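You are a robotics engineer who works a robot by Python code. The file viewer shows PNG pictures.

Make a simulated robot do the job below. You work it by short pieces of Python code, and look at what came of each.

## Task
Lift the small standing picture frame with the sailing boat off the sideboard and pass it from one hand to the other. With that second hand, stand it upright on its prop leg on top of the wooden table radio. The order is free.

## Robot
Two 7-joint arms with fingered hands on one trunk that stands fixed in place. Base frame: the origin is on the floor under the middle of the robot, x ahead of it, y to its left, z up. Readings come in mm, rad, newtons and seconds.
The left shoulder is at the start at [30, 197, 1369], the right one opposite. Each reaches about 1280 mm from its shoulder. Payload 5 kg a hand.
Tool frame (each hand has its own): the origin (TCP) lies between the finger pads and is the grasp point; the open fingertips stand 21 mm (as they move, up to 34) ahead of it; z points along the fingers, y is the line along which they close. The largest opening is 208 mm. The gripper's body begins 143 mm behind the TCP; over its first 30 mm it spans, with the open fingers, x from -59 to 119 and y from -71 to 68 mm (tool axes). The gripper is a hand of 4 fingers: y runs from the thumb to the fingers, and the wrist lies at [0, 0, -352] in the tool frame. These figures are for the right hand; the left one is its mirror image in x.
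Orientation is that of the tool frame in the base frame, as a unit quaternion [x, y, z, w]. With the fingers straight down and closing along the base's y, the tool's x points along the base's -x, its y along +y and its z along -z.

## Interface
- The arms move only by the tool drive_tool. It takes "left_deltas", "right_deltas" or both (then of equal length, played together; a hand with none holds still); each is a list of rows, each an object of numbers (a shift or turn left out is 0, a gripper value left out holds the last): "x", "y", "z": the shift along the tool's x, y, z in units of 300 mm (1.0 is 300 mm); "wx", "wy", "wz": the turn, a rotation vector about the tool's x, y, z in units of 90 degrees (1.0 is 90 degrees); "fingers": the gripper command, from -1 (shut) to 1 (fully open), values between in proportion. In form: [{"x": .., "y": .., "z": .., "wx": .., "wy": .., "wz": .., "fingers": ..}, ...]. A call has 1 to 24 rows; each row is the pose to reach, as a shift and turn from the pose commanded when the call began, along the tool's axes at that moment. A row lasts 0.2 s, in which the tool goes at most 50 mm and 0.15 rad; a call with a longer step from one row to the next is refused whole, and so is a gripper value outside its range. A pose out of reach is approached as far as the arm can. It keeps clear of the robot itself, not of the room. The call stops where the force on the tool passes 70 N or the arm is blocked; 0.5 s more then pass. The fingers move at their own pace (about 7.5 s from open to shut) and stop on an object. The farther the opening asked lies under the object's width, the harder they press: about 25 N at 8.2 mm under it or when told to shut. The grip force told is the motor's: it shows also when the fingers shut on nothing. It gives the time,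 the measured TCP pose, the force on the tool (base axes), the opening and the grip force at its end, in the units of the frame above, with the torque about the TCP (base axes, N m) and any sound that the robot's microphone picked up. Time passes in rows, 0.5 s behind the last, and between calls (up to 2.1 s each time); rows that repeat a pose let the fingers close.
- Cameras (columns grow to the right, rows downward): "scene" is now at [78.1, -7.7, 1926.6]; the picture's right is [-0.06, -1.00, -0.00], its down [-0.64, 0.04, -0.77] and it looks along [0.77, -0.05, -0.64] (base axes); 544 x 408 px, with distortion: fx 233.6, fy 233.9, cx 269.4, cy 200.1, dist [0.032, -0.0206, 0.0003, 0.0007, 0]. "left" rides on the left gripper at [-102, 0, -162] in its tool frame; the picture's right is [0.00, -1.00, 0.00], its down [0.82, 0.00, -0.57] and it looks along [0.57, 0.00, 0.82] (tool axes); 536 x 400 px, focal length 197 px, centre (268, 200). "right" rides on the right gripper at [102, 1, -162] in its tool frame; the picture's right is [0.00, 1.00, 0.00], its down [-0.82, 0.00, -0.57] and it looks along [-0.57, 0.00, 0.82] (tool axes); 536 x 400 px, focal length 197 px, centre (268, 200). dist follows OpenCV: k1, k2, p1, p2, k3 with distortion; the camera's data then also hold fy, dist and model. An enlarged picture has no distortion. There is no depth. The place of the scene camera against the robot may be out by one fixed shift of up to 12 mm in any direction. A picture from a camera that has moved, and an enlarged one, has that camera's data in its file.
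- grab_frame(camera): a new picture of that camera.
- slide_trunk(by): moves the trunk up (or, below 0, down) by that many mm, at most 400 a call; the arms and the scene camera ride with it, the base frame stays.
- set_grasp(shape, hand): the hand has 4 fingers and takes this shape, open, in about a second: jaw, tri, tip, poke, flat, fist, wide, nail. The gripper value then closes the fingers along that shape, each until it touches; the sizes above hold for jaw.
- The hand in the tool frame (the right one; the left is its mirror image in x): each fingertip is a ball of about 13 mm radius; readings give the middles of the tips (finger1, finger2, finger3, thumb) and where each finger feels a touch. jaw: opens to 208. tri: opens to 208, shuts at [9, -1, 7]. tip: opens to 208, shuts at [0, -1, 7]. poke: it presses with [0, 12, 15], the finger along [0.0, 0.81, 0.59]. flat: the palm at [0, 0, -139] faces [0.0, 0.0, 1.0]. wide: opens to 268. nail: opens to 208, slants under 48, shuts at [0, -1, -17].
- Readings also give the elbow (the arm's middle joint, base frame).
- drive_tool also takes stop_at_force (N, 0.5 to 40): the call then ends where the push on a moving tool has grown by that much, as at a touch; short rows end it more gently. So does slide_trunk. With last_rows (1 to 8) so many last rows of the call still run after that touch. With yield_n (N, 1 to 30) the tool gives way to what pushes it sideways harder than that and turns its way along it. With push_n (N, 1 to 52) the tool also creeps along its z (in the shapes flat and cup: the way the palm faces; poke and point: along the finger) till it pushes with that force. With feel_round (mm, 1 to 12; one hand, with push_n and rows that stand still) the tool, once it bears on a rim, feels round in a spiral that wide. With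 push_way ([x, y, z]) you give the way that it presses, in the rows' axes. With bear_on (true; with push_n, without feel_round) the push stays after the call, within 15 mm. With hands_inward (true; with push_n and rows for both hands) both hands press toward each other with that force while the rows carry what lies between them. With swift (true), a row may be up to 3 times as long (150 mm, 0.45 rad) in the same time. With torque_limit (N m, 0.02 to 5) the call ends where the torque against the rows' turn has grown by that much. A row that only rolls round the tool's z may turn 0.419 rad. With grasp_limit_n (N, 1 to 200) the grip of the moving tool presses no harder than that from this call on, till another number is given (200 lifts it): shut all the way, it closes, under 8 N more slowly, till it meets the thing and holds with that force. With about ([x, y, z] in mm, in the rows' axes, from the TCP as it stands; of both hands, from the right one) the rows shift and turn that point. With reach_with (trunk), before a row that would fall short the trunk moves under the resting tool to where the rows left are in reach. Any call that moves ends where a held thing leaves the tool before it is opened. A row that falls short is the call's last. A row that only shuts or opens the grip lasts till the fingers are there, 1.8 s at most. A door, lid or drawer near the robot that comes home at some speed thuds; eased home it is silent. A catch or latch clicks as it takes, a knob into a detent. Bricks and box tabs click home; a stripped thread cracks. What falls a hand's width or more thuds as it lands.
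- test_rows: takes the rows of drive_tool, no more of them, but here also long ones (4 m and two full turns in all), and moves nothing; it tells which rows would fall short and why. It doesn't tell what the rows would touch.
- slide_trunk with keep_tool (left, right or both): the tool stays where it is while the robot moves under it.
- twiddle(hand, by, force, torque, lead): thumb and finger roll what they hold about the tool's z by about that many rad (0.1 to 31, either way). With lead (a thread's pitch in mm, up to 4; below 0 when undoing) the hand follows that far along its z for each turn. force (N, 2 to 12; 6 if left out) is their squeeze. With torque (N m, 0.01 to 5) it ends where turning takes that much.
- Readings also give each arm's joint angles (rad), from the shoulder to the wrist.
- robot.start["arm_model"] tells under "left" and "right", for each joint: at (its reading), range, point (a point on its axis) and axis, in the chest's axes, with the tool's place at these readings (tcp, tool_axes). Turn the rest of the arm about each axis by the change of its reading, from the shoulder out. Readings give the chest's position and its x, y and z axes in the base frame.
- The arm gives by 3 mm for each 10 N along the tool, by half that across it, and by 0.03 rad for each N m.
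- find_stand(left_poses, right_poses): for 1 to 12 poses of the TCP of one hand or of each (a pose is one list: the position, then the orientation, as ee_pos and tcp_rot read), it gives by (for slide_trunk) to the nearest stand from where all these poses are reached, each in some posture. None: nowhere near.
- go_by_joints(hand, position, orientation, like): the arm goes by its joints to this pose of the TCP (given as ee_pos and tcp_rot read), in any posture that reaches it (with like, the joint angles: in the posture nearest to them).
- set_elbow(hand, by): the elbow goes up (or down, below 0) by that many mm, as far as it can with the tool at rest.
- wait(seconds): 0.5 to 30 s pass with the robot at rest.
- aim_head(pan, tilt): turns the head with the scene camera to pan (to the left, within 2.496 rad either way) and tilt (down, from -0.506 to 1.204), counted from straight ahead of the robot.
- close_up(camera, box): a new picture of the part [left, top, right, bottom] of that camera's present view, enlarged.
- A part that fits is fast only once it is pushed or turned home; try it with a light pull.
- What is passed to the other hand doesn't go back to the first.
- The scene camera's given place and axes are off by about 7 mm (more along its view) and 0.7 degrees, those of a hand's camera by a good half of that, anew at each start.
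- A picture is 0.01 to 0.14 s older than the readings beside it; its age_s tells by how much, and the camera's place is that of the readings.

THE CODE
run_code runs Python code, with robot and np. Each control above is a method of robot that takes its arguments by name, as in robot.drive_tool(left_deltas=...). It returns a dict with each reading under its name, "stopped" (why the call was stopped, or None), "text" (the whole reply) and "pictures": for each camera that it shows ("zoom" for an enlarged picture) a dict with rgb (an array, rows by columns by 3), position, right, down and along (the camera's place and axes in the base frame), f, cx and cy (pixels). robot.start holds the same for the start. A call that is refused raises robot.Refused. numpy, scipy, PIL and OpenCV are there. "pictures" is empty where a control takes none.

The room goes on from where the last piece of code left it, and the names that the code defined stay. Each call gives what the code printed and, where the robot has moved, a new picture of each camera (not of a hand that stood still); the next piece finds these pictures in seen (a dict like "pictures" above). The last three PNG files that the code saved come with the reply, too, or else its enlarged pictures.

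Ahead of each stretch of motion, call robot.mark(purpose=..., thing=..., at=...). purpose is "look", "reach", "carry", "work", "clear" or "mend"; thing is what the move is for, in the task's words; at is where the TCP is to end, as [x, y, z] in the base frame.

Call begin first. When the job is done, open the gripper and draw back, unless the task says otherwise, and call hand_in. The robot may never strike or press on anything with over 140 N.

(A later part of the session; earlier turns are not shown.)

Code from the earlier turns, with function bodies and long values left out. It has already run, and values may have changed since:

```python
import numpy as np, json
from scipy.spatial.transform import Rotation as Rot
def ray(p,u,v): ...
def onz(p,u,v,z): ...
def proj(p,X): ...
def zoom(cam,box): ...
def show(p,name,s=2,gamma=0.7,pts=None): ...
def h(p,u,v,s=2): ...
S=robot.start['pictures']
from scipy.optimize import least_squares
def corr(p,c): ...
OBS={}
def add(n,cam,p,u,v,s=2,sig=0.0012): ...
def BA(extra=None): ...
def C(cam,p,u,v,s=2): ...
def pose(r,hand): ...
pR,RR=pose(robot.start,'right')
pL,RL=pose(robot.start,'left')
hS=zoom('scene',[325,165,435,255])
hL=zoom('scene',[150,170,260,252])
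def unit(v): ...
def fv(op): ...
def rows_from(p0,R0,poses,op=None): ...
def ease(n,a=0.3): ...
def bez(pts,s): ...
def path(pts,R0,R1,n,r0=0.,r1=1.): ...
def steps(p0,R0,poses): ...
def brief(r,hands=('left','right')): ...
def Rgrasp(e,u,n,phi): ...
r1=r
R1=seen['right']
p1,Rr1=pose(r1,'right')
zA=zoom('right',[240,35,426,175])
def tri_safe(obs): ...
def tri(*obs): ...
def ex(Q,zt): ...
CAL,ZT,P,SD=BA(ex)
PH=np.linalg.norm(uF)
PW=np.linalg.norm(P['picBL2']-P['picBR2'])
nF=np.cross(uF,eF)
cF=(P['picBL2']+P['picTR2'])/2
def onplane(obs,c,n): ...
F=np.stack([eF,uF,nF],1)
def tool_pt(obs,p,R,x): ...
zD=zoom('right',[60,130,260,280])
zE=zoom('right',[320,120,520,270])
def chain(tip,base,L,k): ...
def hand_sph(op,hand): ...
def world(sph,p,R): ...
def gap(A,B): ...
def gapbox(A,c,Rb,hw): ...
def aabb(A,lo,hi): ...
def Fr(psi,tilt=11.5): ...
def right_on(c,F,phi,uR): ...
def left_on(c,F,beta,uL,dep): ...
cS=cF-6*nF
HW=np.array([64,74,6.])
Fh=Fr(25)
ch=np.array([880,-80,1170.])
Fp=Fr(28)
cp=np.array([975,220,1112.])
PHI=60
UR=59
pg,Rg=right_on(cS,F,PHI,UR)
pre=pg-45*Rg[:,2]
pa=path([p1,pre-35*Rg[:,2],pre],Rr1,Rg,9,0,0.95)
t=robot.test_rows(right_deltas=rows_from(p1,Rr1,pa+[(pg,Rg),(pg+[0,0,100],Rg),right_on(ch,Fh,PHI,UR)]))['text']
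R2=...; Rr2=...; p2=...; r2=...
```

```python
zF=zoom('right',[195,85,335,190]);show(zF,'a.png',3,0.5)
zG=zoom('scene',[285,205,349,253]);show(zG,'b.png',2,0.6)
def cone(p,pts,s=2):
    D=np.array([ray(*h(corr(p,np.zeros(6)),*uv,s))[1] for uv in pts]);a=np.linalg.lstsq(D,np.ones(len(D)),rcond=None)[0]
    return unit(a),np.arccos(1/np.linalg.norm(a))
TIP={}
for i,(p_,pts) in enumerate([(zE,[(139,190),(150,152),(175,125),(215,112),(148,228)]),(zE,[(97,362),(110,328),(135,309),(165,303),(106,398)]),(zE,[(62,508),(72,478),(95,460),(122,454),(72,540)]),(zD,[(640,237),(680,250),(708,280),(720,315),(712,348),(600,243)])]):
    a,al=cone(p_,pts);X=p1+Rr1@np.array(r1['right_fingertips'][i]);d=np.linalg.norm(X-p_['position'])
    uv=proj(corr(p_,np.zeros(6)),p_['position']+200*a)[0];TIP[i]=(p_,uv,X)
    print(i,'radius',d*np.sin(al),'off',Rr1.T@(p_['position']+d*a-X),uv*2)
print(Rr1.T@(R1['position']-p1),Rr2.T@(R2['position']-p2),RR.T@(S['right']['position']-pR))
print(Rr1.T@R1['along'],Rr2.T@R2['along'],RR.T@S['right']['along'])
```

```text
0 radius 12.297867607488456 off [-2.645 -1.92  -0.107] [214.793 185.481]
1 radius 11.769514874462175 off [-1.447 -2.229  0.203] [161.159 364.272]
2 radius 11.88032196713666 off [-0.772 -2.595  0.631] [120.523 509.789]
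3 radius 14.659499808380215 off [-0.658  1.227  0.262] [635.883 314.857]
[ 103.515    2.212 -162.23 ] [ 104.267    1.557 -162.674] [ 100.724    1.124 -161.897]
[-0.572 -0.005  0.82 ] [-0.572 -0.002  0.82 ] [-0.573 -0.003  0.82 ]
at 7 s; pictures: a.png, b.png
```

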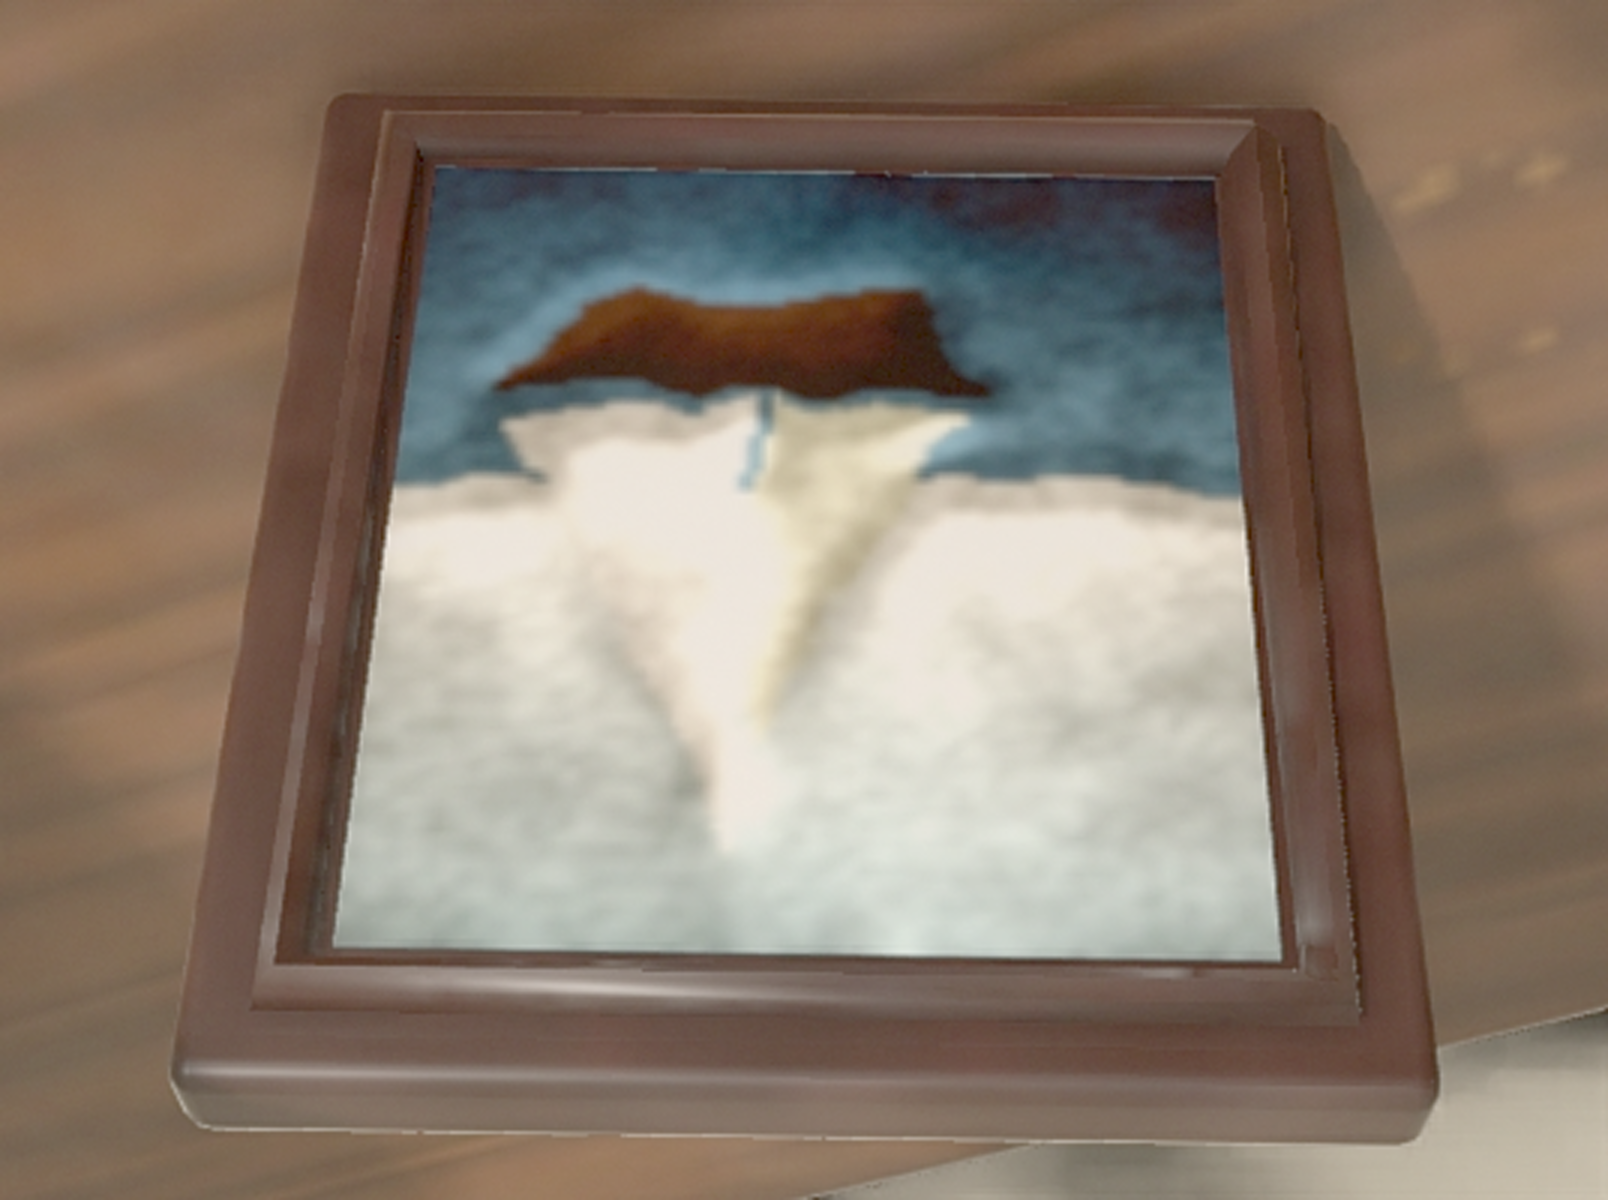

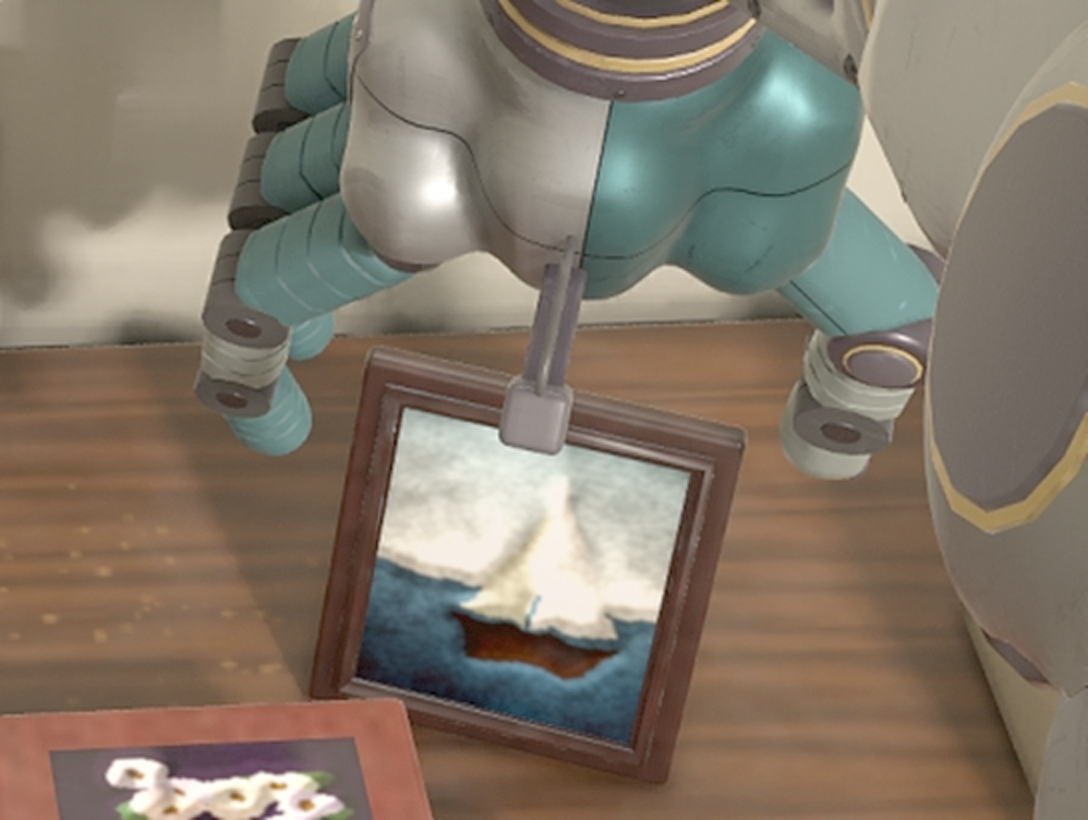

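```python
for n,a,b in [('picBR2',(436,167),(633,743)),('picBL2',(1215,180),(356,676)),('picTR2',(334,946),(691,472)),('picTL2',(1282,960),(403,408))]:
    add(n,'R',zF,*a,3,0.0015);add(n,'S',zG,*b,2,0.0012)
for n,a,b,c in [('sl',(968,417),(459,607),(908,550)),('sr',(499,419),(617,640),(541,548)),('gap',(746,486),(538,597),(731,630))]:
    add(n,'R',zF,*a,3,0.0015);add(n,'S',zG,*b,2,0.0012);add(n,'R',zA,*c,3,0.0015)
add('m1','S',zG,50,752);add('m2','S',zG,355,738);add('m2','R',R2,961,53,3,0.003);add('vb','R',R2,306,188,3,0.003)
for i in range(4):
    p_,uv,X=TIP[i];q=dict(zF);q.update({k:p_[k] for k in('f','cx','cy')});OBS['t%d'%i]=[('R',q,uv[0],uv[1],0.004)]
add('t0','S',zG,277,420);add('t3','S',zG,825,435)
FT=np.array(r2['right_fingertips'])@Rr2.T+p2
def ex2(Q,zt):
    r=ex(Q,zt);D=np.array([Q['t%d'%i] for i in range(4)])-FT;m=D.mean(0)
    r+=list(m/1.5)+list(((D-m)/0.8).ravel())+[(Q['picTL2'][2]-Q['picTR2'][2])/.5]
    return r
CAL,ZT,P,SD=BA(ex2);print(CAL,ZT)
for n in ['picBR2','picBL2','picTR2','picTL2','sl','sr','gap','t1','t3','ball','abase']: print(n,P[n],SD[n])
dT=np.array([P['t%d'%i] for i in range(4)])-FT;print(dT)
eF=unit(P['picBL2']-P['picBR2']+P['picTL2']-P['picTR2']);uF=(P['picTR2']-P['picBR2']+P['picTL2']-P['picBL2'])/2;PH=np.linalg.norm(uF);PW=np.linalg.norm(P['picBL2']-P['picBR2']+P['picTL2']-P['picTR2'])/2;uF=unit(uF-eF*(uF@eF));nF=np.cross(uF,eF)
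cF=np.mean([P[k+'2'] for k in['picTL','picTR','picBL','picBR']],0);F=np.stack([eF,uF,nF],1);print(F.T,cF,PW,PH,np.degrees(np.arctan2(eF[0],eF[1])),np.degrees(np.arcsin(nF[2])))
print([F.T@(P[k]-cF) for k in('sl','sr','gap')])
for uv,dn in [((800,100),-.5),((250,540),-1.5),((1378,580),-1.5),((800,1078),-.7)]: print(uv,F.T@(onplane(C('R',zF,*uv,3),cF+dn*nF,nF)-cF))
for top in(72.5,73.5,74.5): print('back edge',F.T@(onplane(C('R',zF,800,1138,3),cF+top*uF,uF)-cF))
for s_ in(-62.5,-63.5): print('side back edge',F.T@(onplane(C('R',zA,339,620,3),cF+s_*eF,eF)-cF))
print('top from low view',F.T@(onplane(C('R',zA,700,1177,3),cF-2*nF,nF)-cF))
```

```text
cost 19.664188472688473 big []
{'S': array([  7.969, -17.952,  -8.311,  -0.002,   0.007,  -0.003]), 'R': array([ 1.802,  0.999, -6.164,  0.007,  0.004, -0.006]), 'L': array([-0.311, -7.157, -9.638, -0.002, -0.006,  0.001])} 803.0751793774077
picBR2 [ 960.536 -398.323  817.197] [1.405 1.799 1.302]
picBL2 [ 996.486 -306.453  817.12 ] [1.424 1.844 1.346]
picTR2 [ 983.537 -407.339  933.249] [1.111 1.775 1.168]
picTL2 [1019.544 -315.178  933.248] [1.17  1.783 1.267]
sl [ 993.346 -339.062  857.623] [1.268 1.779 1.392]
sr [ 972.731 -390.782  860.287] [1.338 1.782 1.292]
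gap [ 985.706 -364.193  869.696] [1.285 1.778 1.333]
t1 [1026.752 -275.722  969.897] [1.499 1.883 1.234]
t3 [ 961.842 -440.335  974.028] [1.407 1.958 1.174]
ball [ 873.748  163.151 1076.779] [2.186 2.178 1.806]
abase [ 873.783  163.176 1041.513] [2.357 2.348 2.958]
[[-0.439  2.326  0.652]
 [-0.473  2.428  0.507]
 [-0.513  2.32   0.401]
 [-0.495  2.152  0.597]]
[[ 0.364  0.931 -0.   ]
 [ 0.194 -0.075  0.978]
 [-0.911  0.356  0.208]] [ 990.026 -356.823  875.203] 98.79955251497441 118.68380262571837 21.355733161174086 12.001393652525262
[array([ 17.758, -17.891,  -0.353]), array([-37.919, -15.382,   0.554]), array([-8.435, -5.669,  0.164])]
(800, 100) [ -3.156 -74.347  -0.5  ]
(250, 540) [-65.434   1.895  -1.5  ]
(1378, 580) [64.874  5.559 -1.5  ]
(800, 1078) [-0.461 74.097 -0.7  ]
back edge [ -0.6    72.5   -15.569]
back edge [ -0.569  73.5   -13.844]
back edge [ -0.539  74.5   -12.119]
side back edge [-62.5   -12.514 -34.43 ]
side back edge [-63.5   -10.852 -27.387]
top from low view [-6.303 75.086 -2.   ]
at 7 s; pictures: none, as the robot has not moved
```

```python
HW=np.array([65,75,7.]);cS=cF-7*nF
def corners(c,F): return np.array([c+F@[a*PW/2,b*PH/2,7] for a in(1,-1) for b in(1,-1)]+[c+F@[a*65,b*75,d] for a in(1,-1) for b in(1,-1) for d in (7,-7)])
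pg,Rg=right_on(cS,F,PHI,UR)
p2c=p2+dT.mean(0)*0.7
pa=path([p2c,pg],Rr2,Rg,5);print(steps(p2c,Rr2,pa),pg)
robot.mark(purpose='reach',thing='small standing picture frame with the sailing boat',at=[float(a) for a in pg])
r3=robot.drive_tool(right_deltas=rows_from(p2c,Rr2,pa,[150,150,150,146,144]));brief(r3,['right'])
p3,Rr3=pose(r3,'right');R3=zoom('right',[150,90,390,270])
print((np.array(r3['right_fingertips'])@Rr3.T+p3-cS)@F)
show(corr(R3,CAL['R']),'a.png',3,0.55,np.vstack([corners(cS,F),np.array(r3['right_fingertips'])@Rr3.T+p3]))
zH=zoom('scene',[285,205,349,253]);show(zH,'b.png',2,0.6)
```

```text
(np.float64(10.714037470376493), 0.0025766935061939827) [1005.679 -362.917  938.591]
t 8.6 stopped None
  right_ee_pos [1005.9, -365.3, 939.1]
  right_tcp_rot [0.183, 0.97, -0.028, 0.156]
  right_force [-0.6, 0.2, 0.5]
  right_moment [0.02, 0.02, 0.02]
  right_opening 143.8
  right_gripper_force 0.0
  right_shape jaw
  right_fingertips [[37.2, 83.9, 8.3], [0.3, 84.6, 7.6], [-36.9, 84.0, 8.4], [0.2, -85.7, 5.4]]
  right_joint angles [0.126, 1.23, -0.122, 0.808, -0.408, 0.759, -1.148]
  right_elbow [489.7, -297.1, 1458.0]
  right joints allow a turn about the tool's z of [4.538, -1.92]
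  chest position [6.8, 0.1, 1367.4]
[[ 81.815  40.564  30.836]
 [ 82.485  59.757  -0.688]
 [ 81.859  77.801 -33.228]
 [-87.821  61.188   0.182]]
at 9 s; pictures: scene, right, a.png, b.png
```

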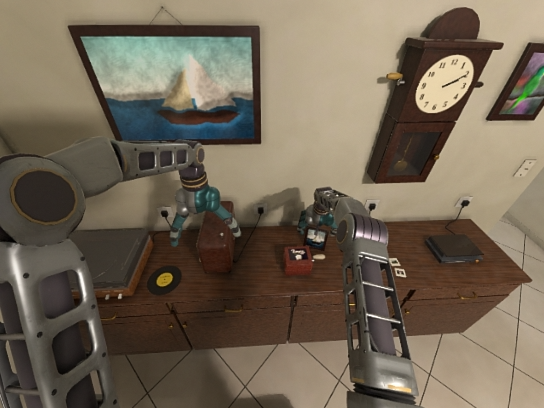

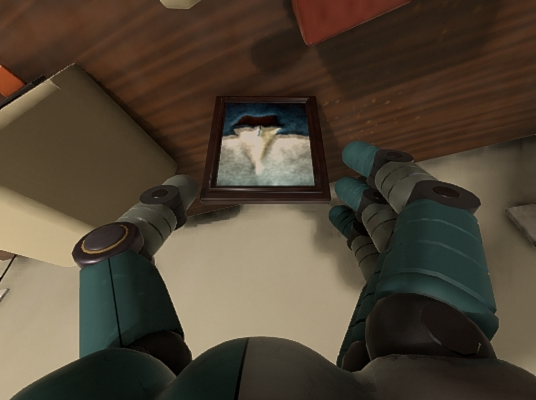

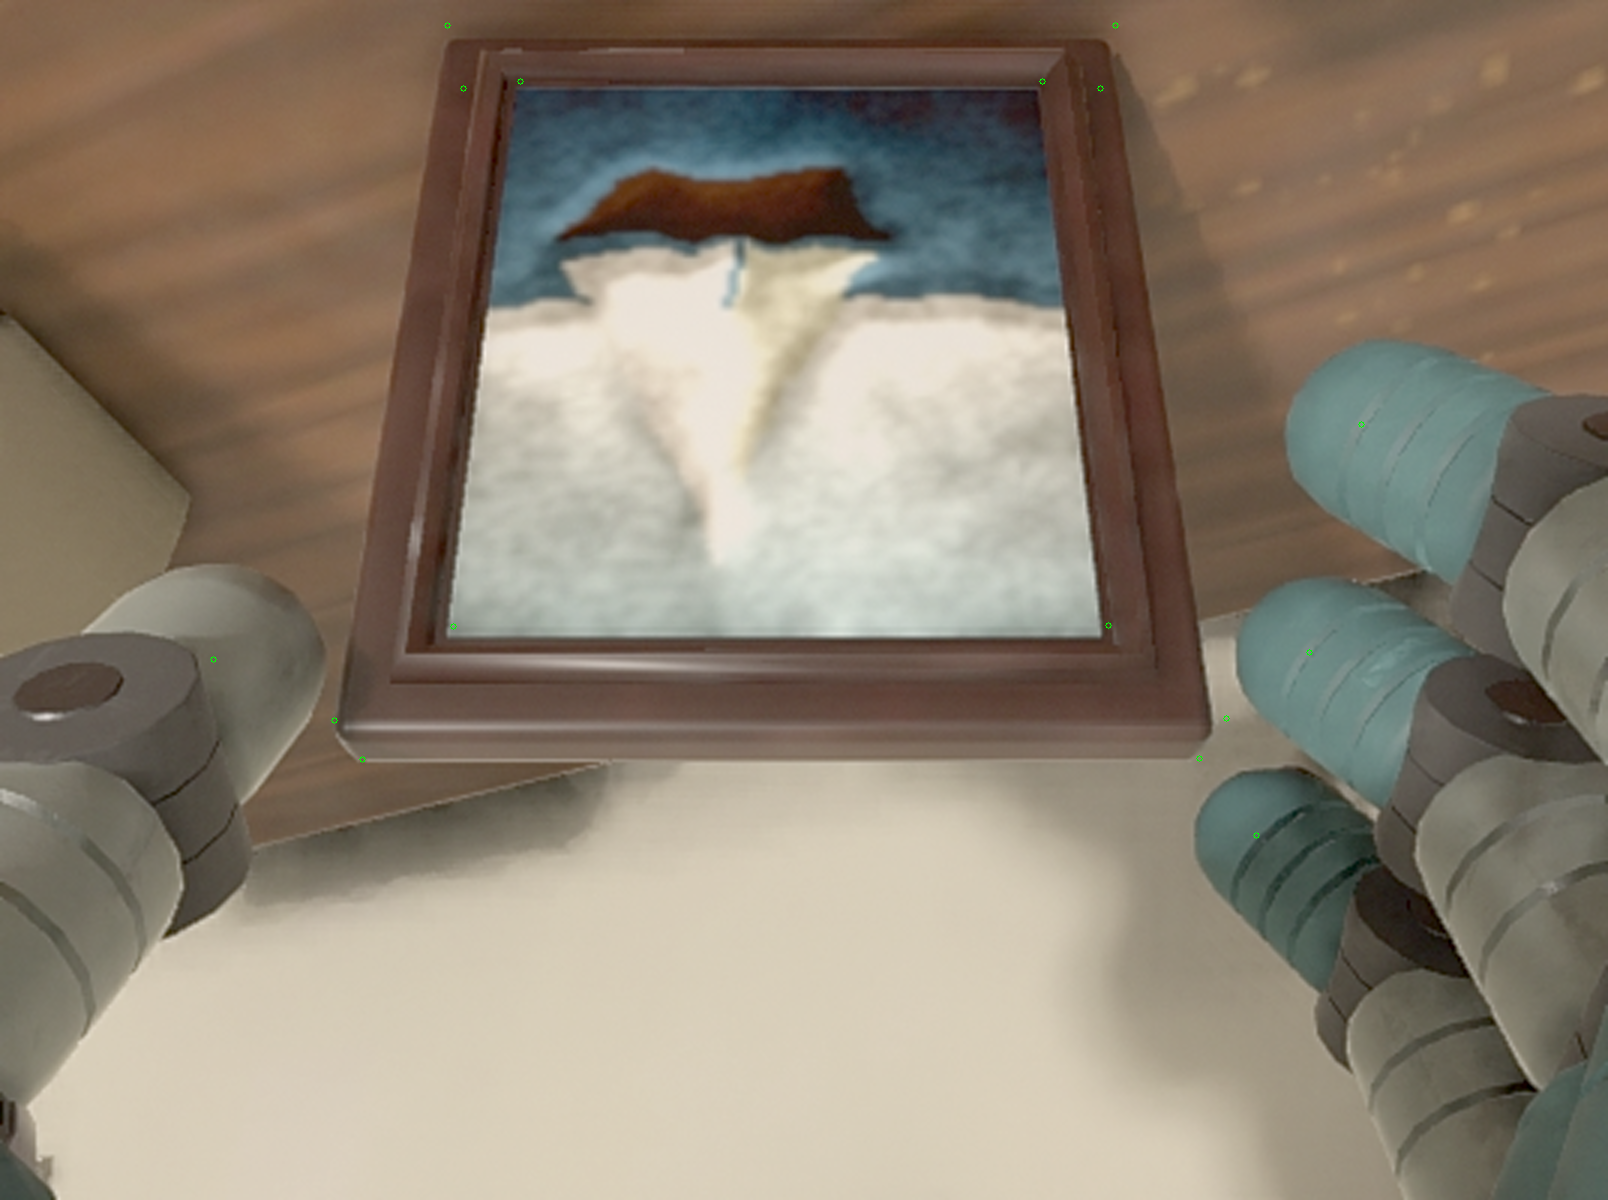

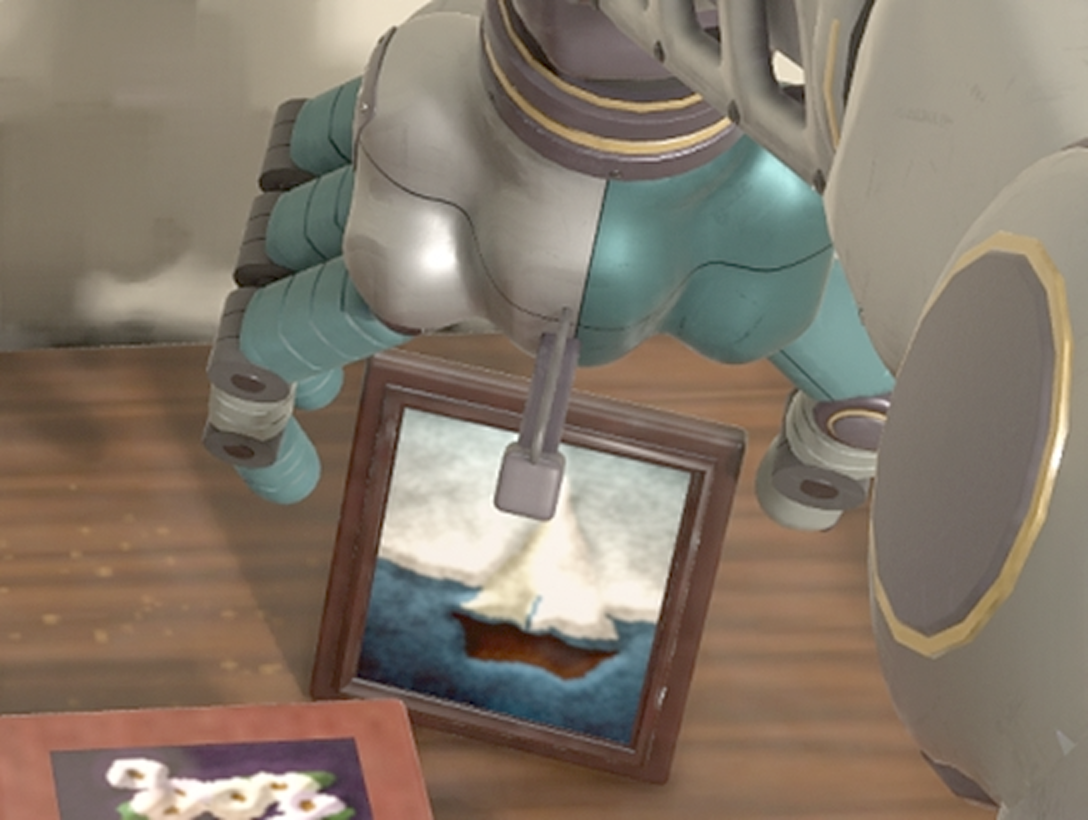

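```python
robot.mark(purpose='reach',thing='small standing picture frame with the sailing boat',at=[float(a) for a in pg])
r4=robot.drive_tool(right_deltas=[{'fingers':fv(120)}]);brief(r4,['right'])
p4,Rr4=pose(r4,'right');R4=zoom('right',[150,90,390,270])
show(corr(R4,CAL['R']),'a.png',3,0.55,np.vstack([corners(cS,F),np.array(r4['right_fingertips'])@Rr4.T+p4]))
```

```text
t 11.1 stopped None
  right_ee_pos [1006.1, -365.2, 938.8]
  right_tcp_rot [0.183, 0.97, -0.028, 0.156]
  right_force [0.5, 1.1, 0.1]
  right_mean force [-0.05, 0.05, -0.07]
  right_moment [0.0, 0.02, 0.0]
  right_opening 120.1
  right_gripper_force 1.1
  right_shape jaw
  right_fingertips [[36.2, 68.9, 7.9], [0.4, 76.8, 8.2], [-37.8, 69.2, 8.3], [-0.7, -76.7, 6.3]]
  right_touch [None, [0.2, 66.7, 7.7], None, [-0.3, -63.1, 5.9]]
  right_joint angles [0.126, 1.23, -0.122, 0.808, -0.408, 0.757, -1.148]
  right_elbow [489.7, -297.1, 1458.0]
  right joints allow a turn about the tool's z of [4.538, -2.094]
  chest position [7.1, -0.0, 1367.3]
at 11 s; pictures: scene, right, a.png
```

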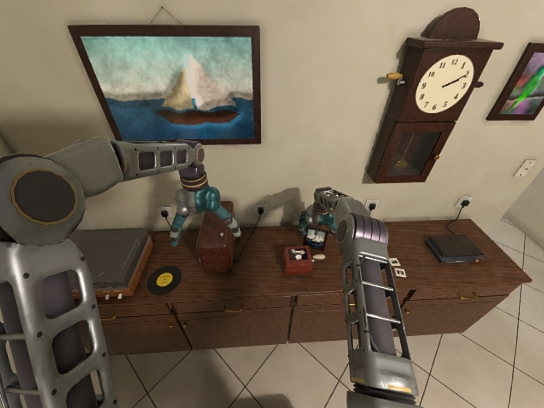

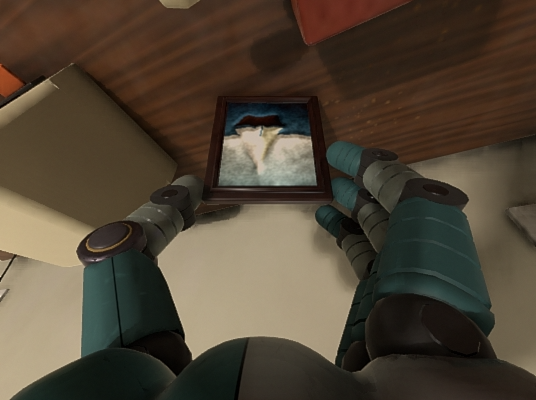

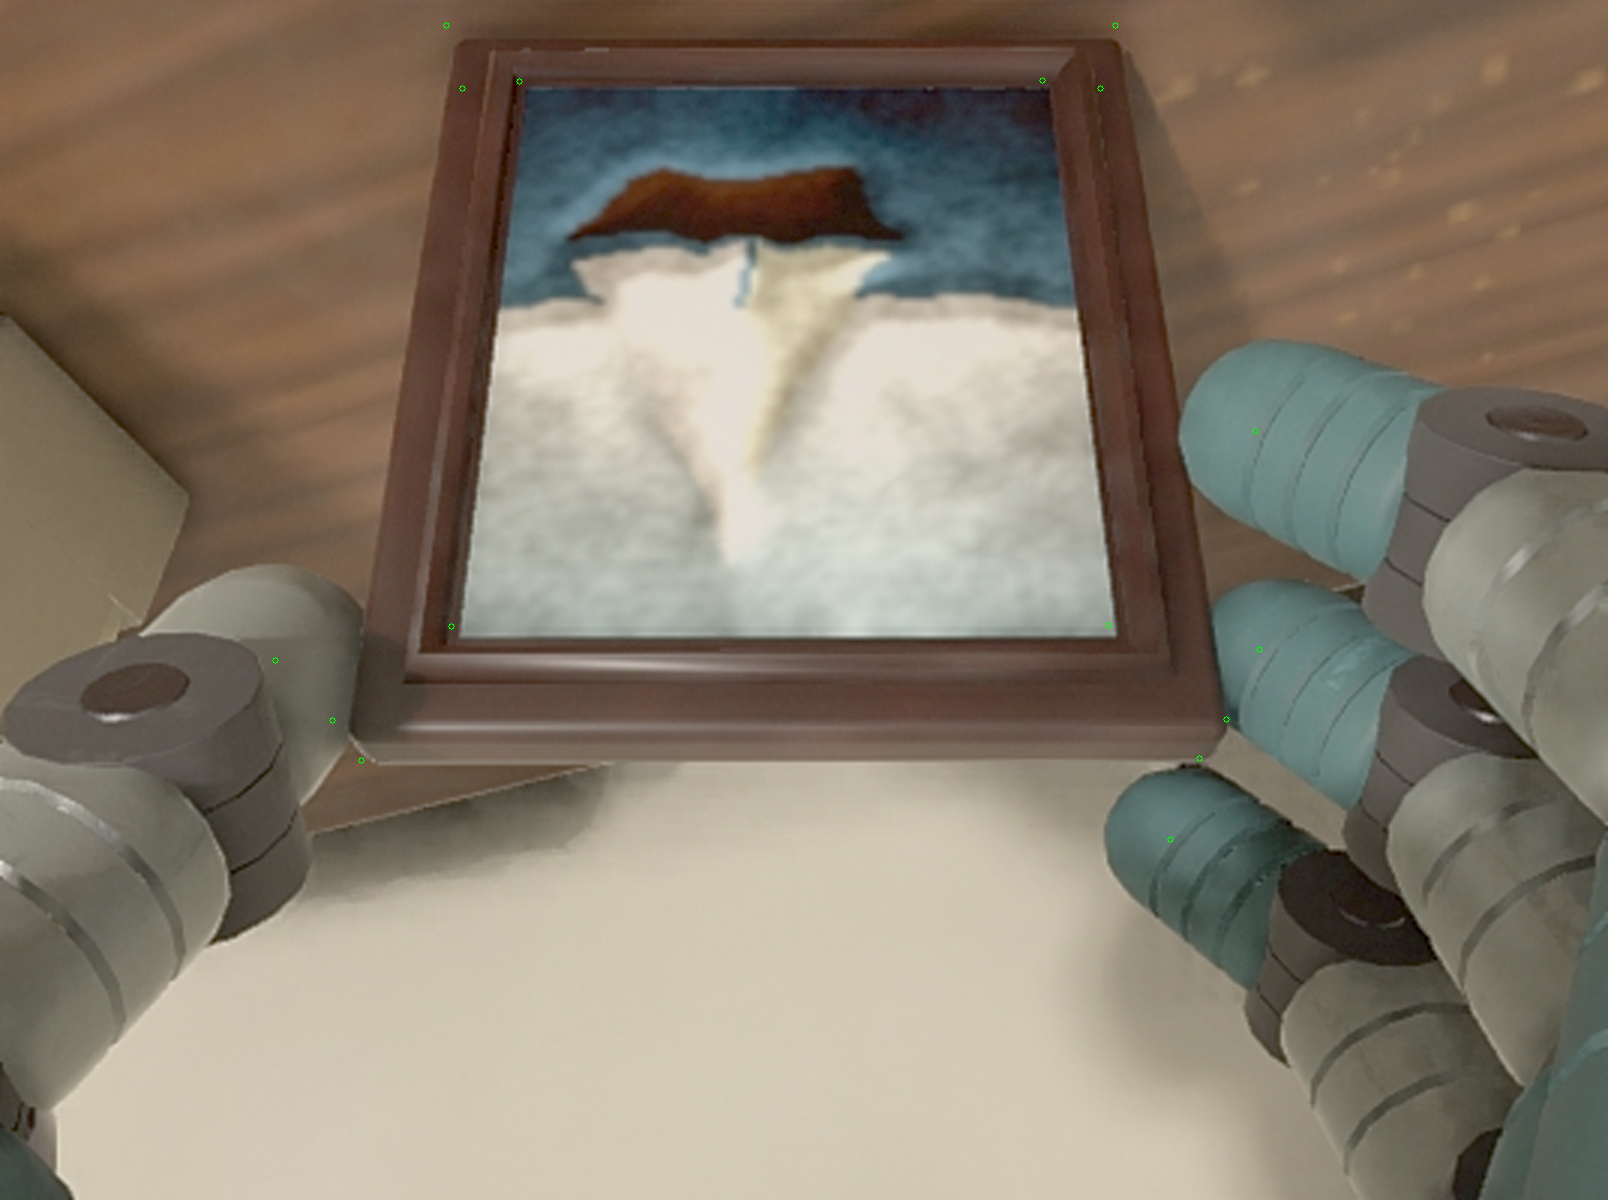

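```python
r5=robot.drive_tool(right_deltas=[{'fingers':-1}],grasp_limit_n=18);brief(r5,['right'])
p5,Rr5=pose(r5,'right');R5=zoom('right',[150,90,390,270])
show(corr(R5,CAL['R']),'a.png',3,0.55,np.vstack([corners(cS,F),np.array(r5['right_fingertips'])@Rr5.T+p5]))
```

```text
t 12.0 stopped None
  right_ee_pos [1005.8, -365.2, 939.2]
  right_tcp_rot [0.183, 0.97, -0.028, 0.156]
  right_force [0.4, -0.7, 0.6]
  right_mean force [0.0, 0.0, -0.15]
  right_moment [0.05, -0.01, -0.01]
  right_opening 111.9
  right_gripper_force 18.3
  right_shape jaw
  right_fingertips [[37.0, 61.1, 8.0], [-0.8, 78.5, 7.7], [-36.9, 60.7, 8.2], [-0.2, -73.4, 6.1]]
  right_touch [None, [-0.2, 69.1, 8.5], None, [-1.0, -61.7, 6.5]]
  right_joint angles [0.126, 1.229, -0.122, 0.812, -0.408, 0.756, -1.147]
  right_elbow [488.9, -301.1, 1461.1]
  right joints allow a turn about the tool's z of [4.538, -2.094]
  chest position [7.0, -0.1, 1367.3]
at 12 s; pictures: scene, right, a.png
```

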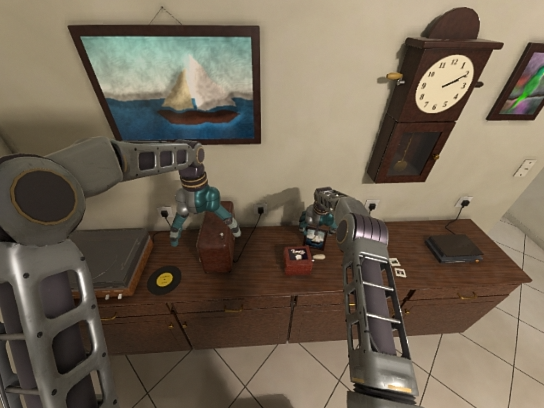

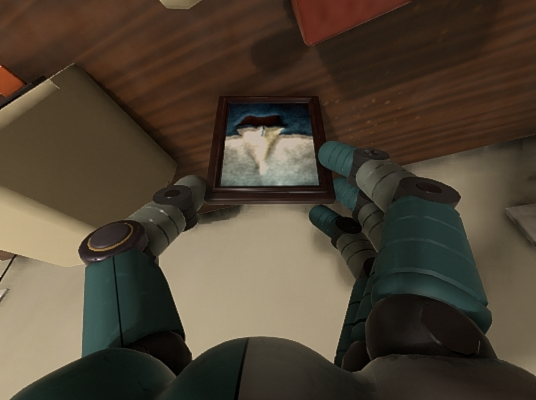

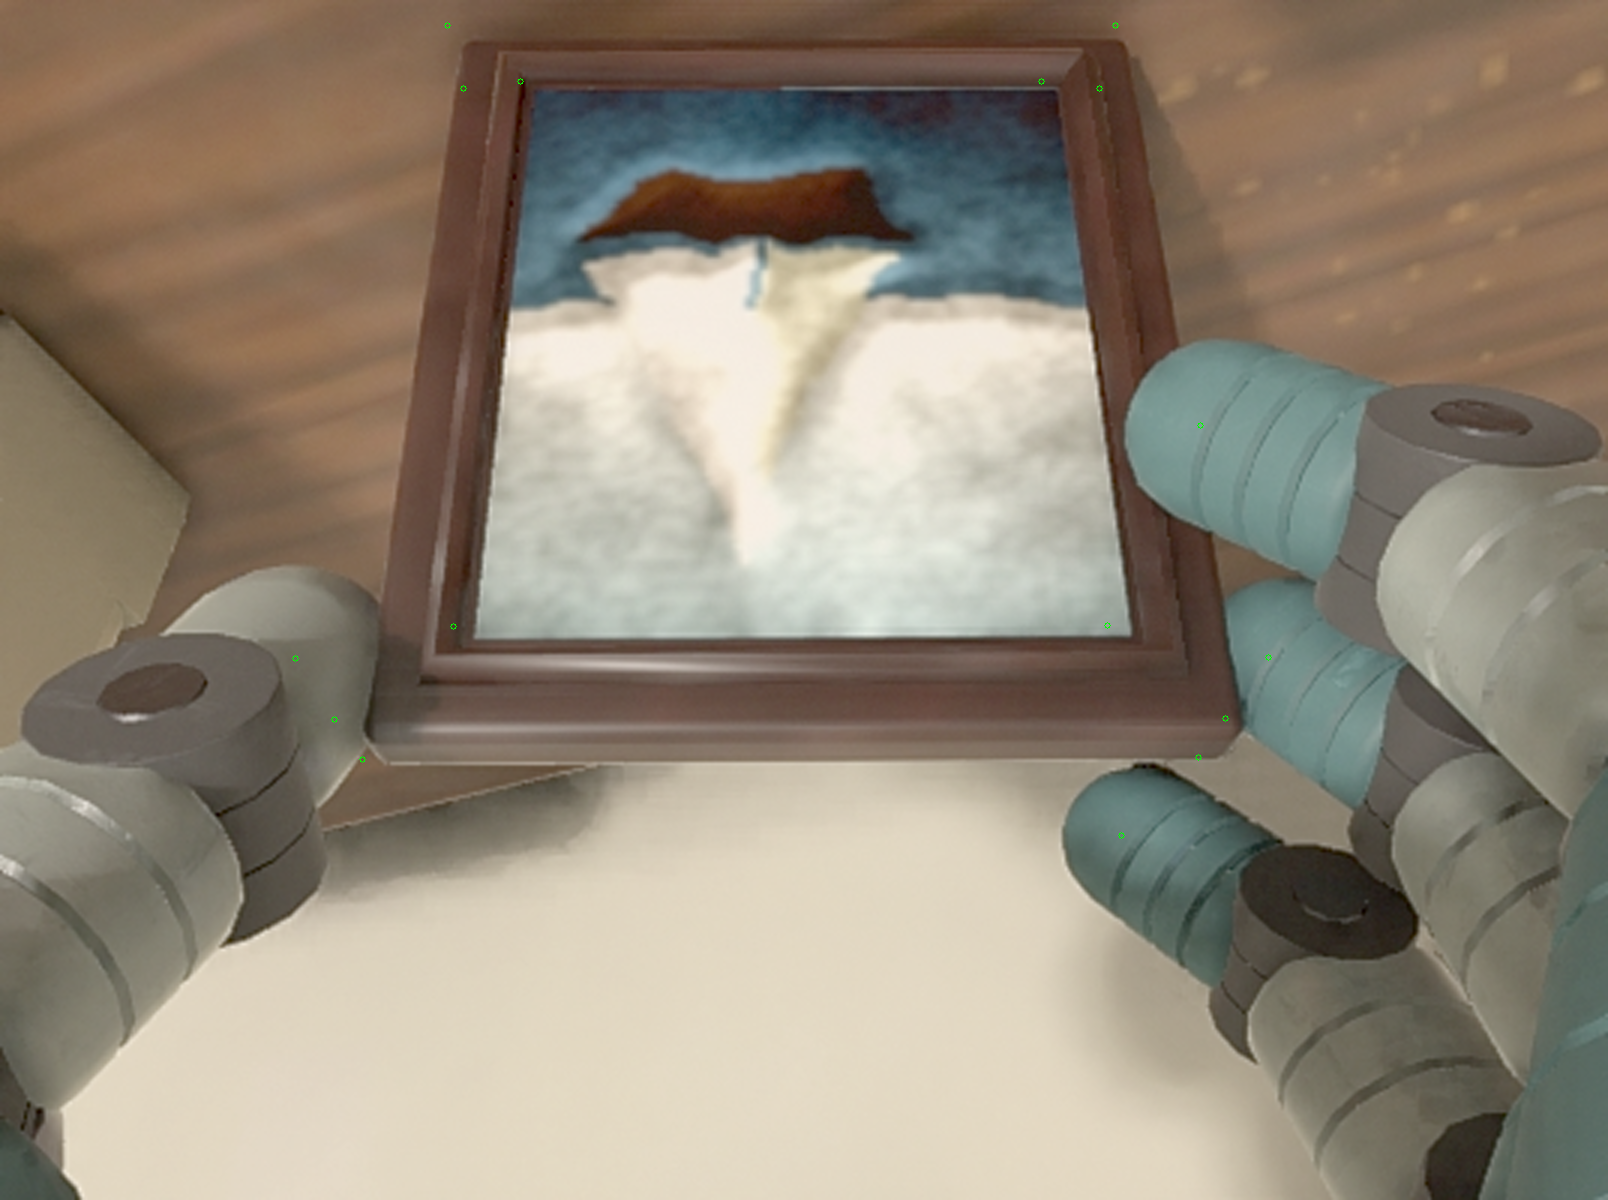

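```python
OBJ=np.array([[-PW/2,-PH/2,7],[PW/2,-PH/2,7],[-PW/2,PH/2,7],[PW/2,PH/2,7],[17.8,-17.9,7],[-37.9,-15.4,7]])  # BR,BL,TR,TL,sl,sr
def fitframe(obs,c0,F0):
    R_=[(i,)+ray(*o) for i,o in obs]
    def f(x):
        Fx=Rot.from_rotvec(x[3:]).as_matrix()@F0
        return np.concatenate([unit(c0+x[:3]+Fx@(OBJ[i] if np.isscalar(i) else np.array(i))-o)-d for i,o,d in R_])*1000
    s=least_squares(f,np.zeros(6),x_scale=[1,1,1,.01,.01,.01]);print('rms mrad',np.sqrt(np.mean(s.fun**2)))
    return c0+s.x[:3],Rot.from_rotvec(s.x[3:]).as_matrix()@F0
c5,F5=fitframe([(i,C('R',R5,*uv,3)) for i,uv in enumerate([(535,90),(1058,90),(475,638),(1131,636),(900,255),(583,262)])],cS,F)
print(c5,cS,F5.T)
c5=cS+4*eF;F5=F
cInR=Rr5.T@(c5-p5);FInR=Rr5.T@F5;print(cInR)
def left_on(c,F,beta,uL,dep):
    e,u,n=F.T;b=np.radians(beta);z=-e*np.cos(b)-u*np.sin(b);y=-n;R=np.stack([np.cross(y,z),y,z],1);return c+(65-29)*e+uL*u-(7.5+29-dep)*z,R
Fh=Fr(28,12);ch=np.array([880,-80,1170.])
Rh=Fh@FInR.T;ph=ch-Rh@cInR
paR=path([p5,p5+[0,0,190],ph+[35,-100,0],ph],Rr5,Rh,24,0.25,1)
pl0,Rl0=pose(r5,'left');plp,Rlp=left_on(ch,Fh,8,-10,-45)
paL=path([pl0,plp-110*Rlp[:,2],plp],Rl0,Rlp,24,0,0.95)
print(steps(p5,Rr5,paR),steps(pl0,Rl0,paL),ph,plp)
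for k,(a,b) in enumerate(zip(paR,paL)):
    A=world(hand_sph(124,'right'),*a);B=world(hand_sph(max(56,208-5*k),'left'),*b);cc=a[0]+a[1]@cInR;FF=a[1]@FInR
    print(k,round(gap(A,B)),round(gapbox(B,cc,FF,HW)),round(aabb(B,(828,130,800),(1175,292,1086))),round(aabb(np.c_[corners(cc,FF),np.zeros(12)],(788,-380,800),(911,-157,914))),end=' | ')
print(robot.test_rows(right_deltas=rows_from(p5,Rr5,paR),left_deltas=rows_from(pl0,Rl0,paL,56))['text'])
```

```text
rms mrad 0.4510696259950877
[ 998.339 -356.549  875.488] [ 996.402 -359.317  873.748] [[ 0.369  0.929 -0.006]
 [ 0.194 -0.071  0.978]
 [-0.909  0.362  0.207]]
[30.841  5.877 58.77 ]
(np.float64(24.865546631237596), 0.07633023877865479) (np.float64(10.839815497913223), 0.1155531702034972) [ 892.473  -80.256 1235.452] [ 825.456   23.177 1171.313]
0 364 535 144 51 | 1 365 530 140 51 | 2 364 521 135 50 | 3 362 508 128 48 | 4 353 491 120 45 | 5 339 472 111 40 | 6 325 452 103 34 | 7 311 429 94 34 | 8 298 405 83 46 | 9 285 379 73 62 | 10 272 354 59 78 | 11 248 327 46 94 | 12 225 300 36 110 | 13 203 273 29 122 | 14 181 244 26 134 | 15 160 216 25 147 | 16 138 186 25 157 | 17 114 157 25 166 | 18 91 129 25 172 | 19 72 102 25 177 | 20 58 81 24 180 | 21 45 65 24 181 | 22 36 56 23 182 | 23 33 52 23 182 | every row is in reach
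left fingertips at the last pose, as now bent (base frame): [[937.0, 69.0, 1185.0], [928.0, 70.0, 1149.0], [919.0, 70.0, 1113.0], [723.0, -37.0, 1199.0]]
right fingertips at the last pose, as now bent (base frame): [[833.0, -41.0, 1215.0], [856.0, -9.0, 1227.0], [895.0, -8.0, 1239.0], [927.0, -144.0, 1229.0]]
at 12 s; pictures: scene
```

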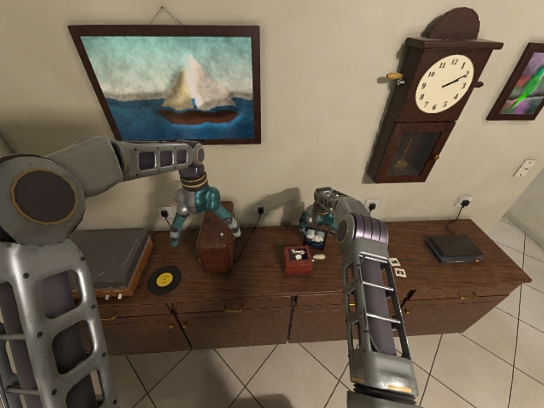

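```python
ch=np.array([880,-80,1190.]);ph=ch-Rh@cInR
paR=path([p5,p5+[0,0,200],ph+[35,-100,0],ph],Rr5,Rh,24,0.25,1)
plp,Rlp=left_on(ch,Fh,8,-10,-45)
paL=path([pl0,plp-110*Rlp[:,2],plp],Rl0,Rlp,24,0,0.95)
robot.mark(purpose='carry',thing='small standing picture frame with the sailing boat',at=[float(a) for a in ph])
r6=robot.drive_tool(right_deltas=rows_from(p5,Rr5,paR),left_deltas=rows_from(pl0,Rl0,paL,58));brief(r6)
p6,Rr6=pose(r6,'right');pl6,Rl6=pose(r6,'left')
```

```text
t 18.0 stopped None
  left_ee_pos [822.1, 24.2, 1195.1]
  left_tcp_rot [0.327, 0.678, -0.406, 0.519]
  left_force [0.6, 0.3, 1.2]
  left_moment [-0.04, -0.02, 0.01]
  left_opening 59.3
  left_gripper_force 0.1
  left_shape jaw
  left_fingertips [[-36.5, 42.0, 7.7], [-0.7, 41.7, 8.2], [36.7, 41.8, 7.2], [0.5, -44.6, 5.3]]
  left_joint angles [1.002, 1.281, 1.134, 1.74, 0.195, 0.401, -0.112]
  left_elbow [312.5, 585.6, 1358.0]
  right_ee_pos [890.8, -78.4, 1254.9]
  right_tcp_rot [-0.236, 0.959, 0.039, 0.152]
  right_force [-0.4, 0.0, -2.2]
  right_moment [-0.01, 0.01, 0.06]
  right_opening 111.4
  right_gripper_force 18.4
  right_shape jaw
  right_fingertips [[37.0, 61.1, 8.0], [-0.8, 78.5, 7.7], [-36.9, 60.7, 8.2], [-0.3, -72.9, 4.3]]
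  right_touch [None, [-0.3, 68.8, 7.4], None, [-0.4, -61.4, 5.8]]
  right_joint angles [-0.077, 0.73, 0.176, 1.271, -0.445, 0.948, -1.684]
  right_elbow [380.9, -276.4, 1691.9]
  left joints allow a turn about the tool's z of [4.014, -3.84]
  right joints allow a turn about the tool's z of [5.411, -1.571]
  chest position [6.6, 1.3, 1368.6]
at 18 s; pictures: scene, right, left
```

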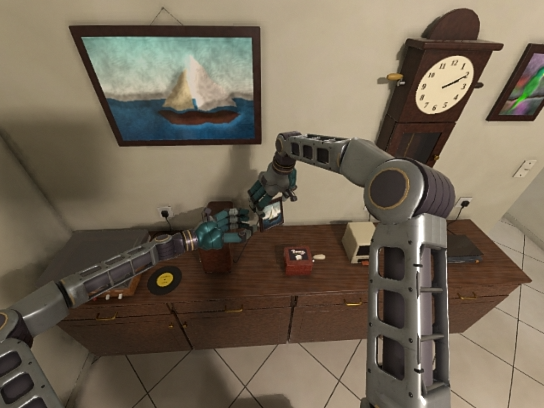

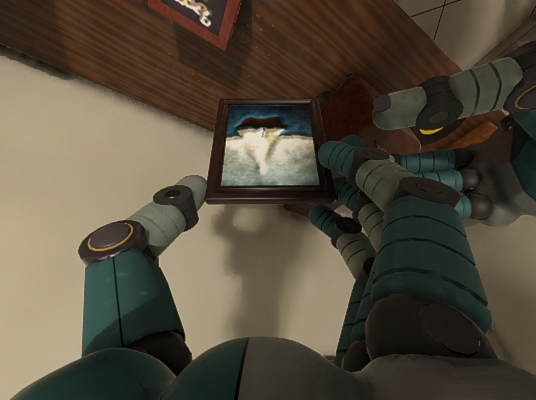

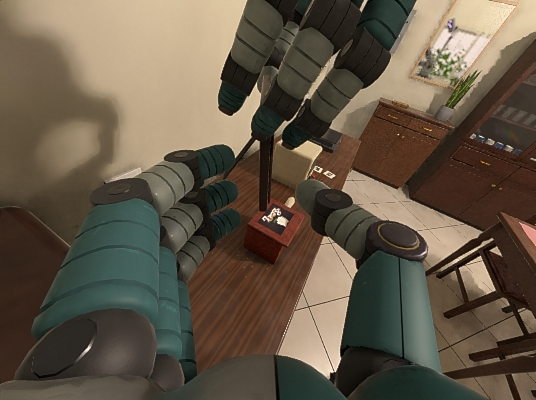

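```python
L6=zoom('left',[170,95,370,245]);show(L6,'a.png',3,0.5)
R6=zoom('right',[190,50,470,260]);show(R6,'b.png',3,0.55)
S6=zoom('scene',[205,175,305,250]);show(S6,'c.png',2,0.6)
```

```text
at 18 s; pictures: a.png, b.png, c.png
```

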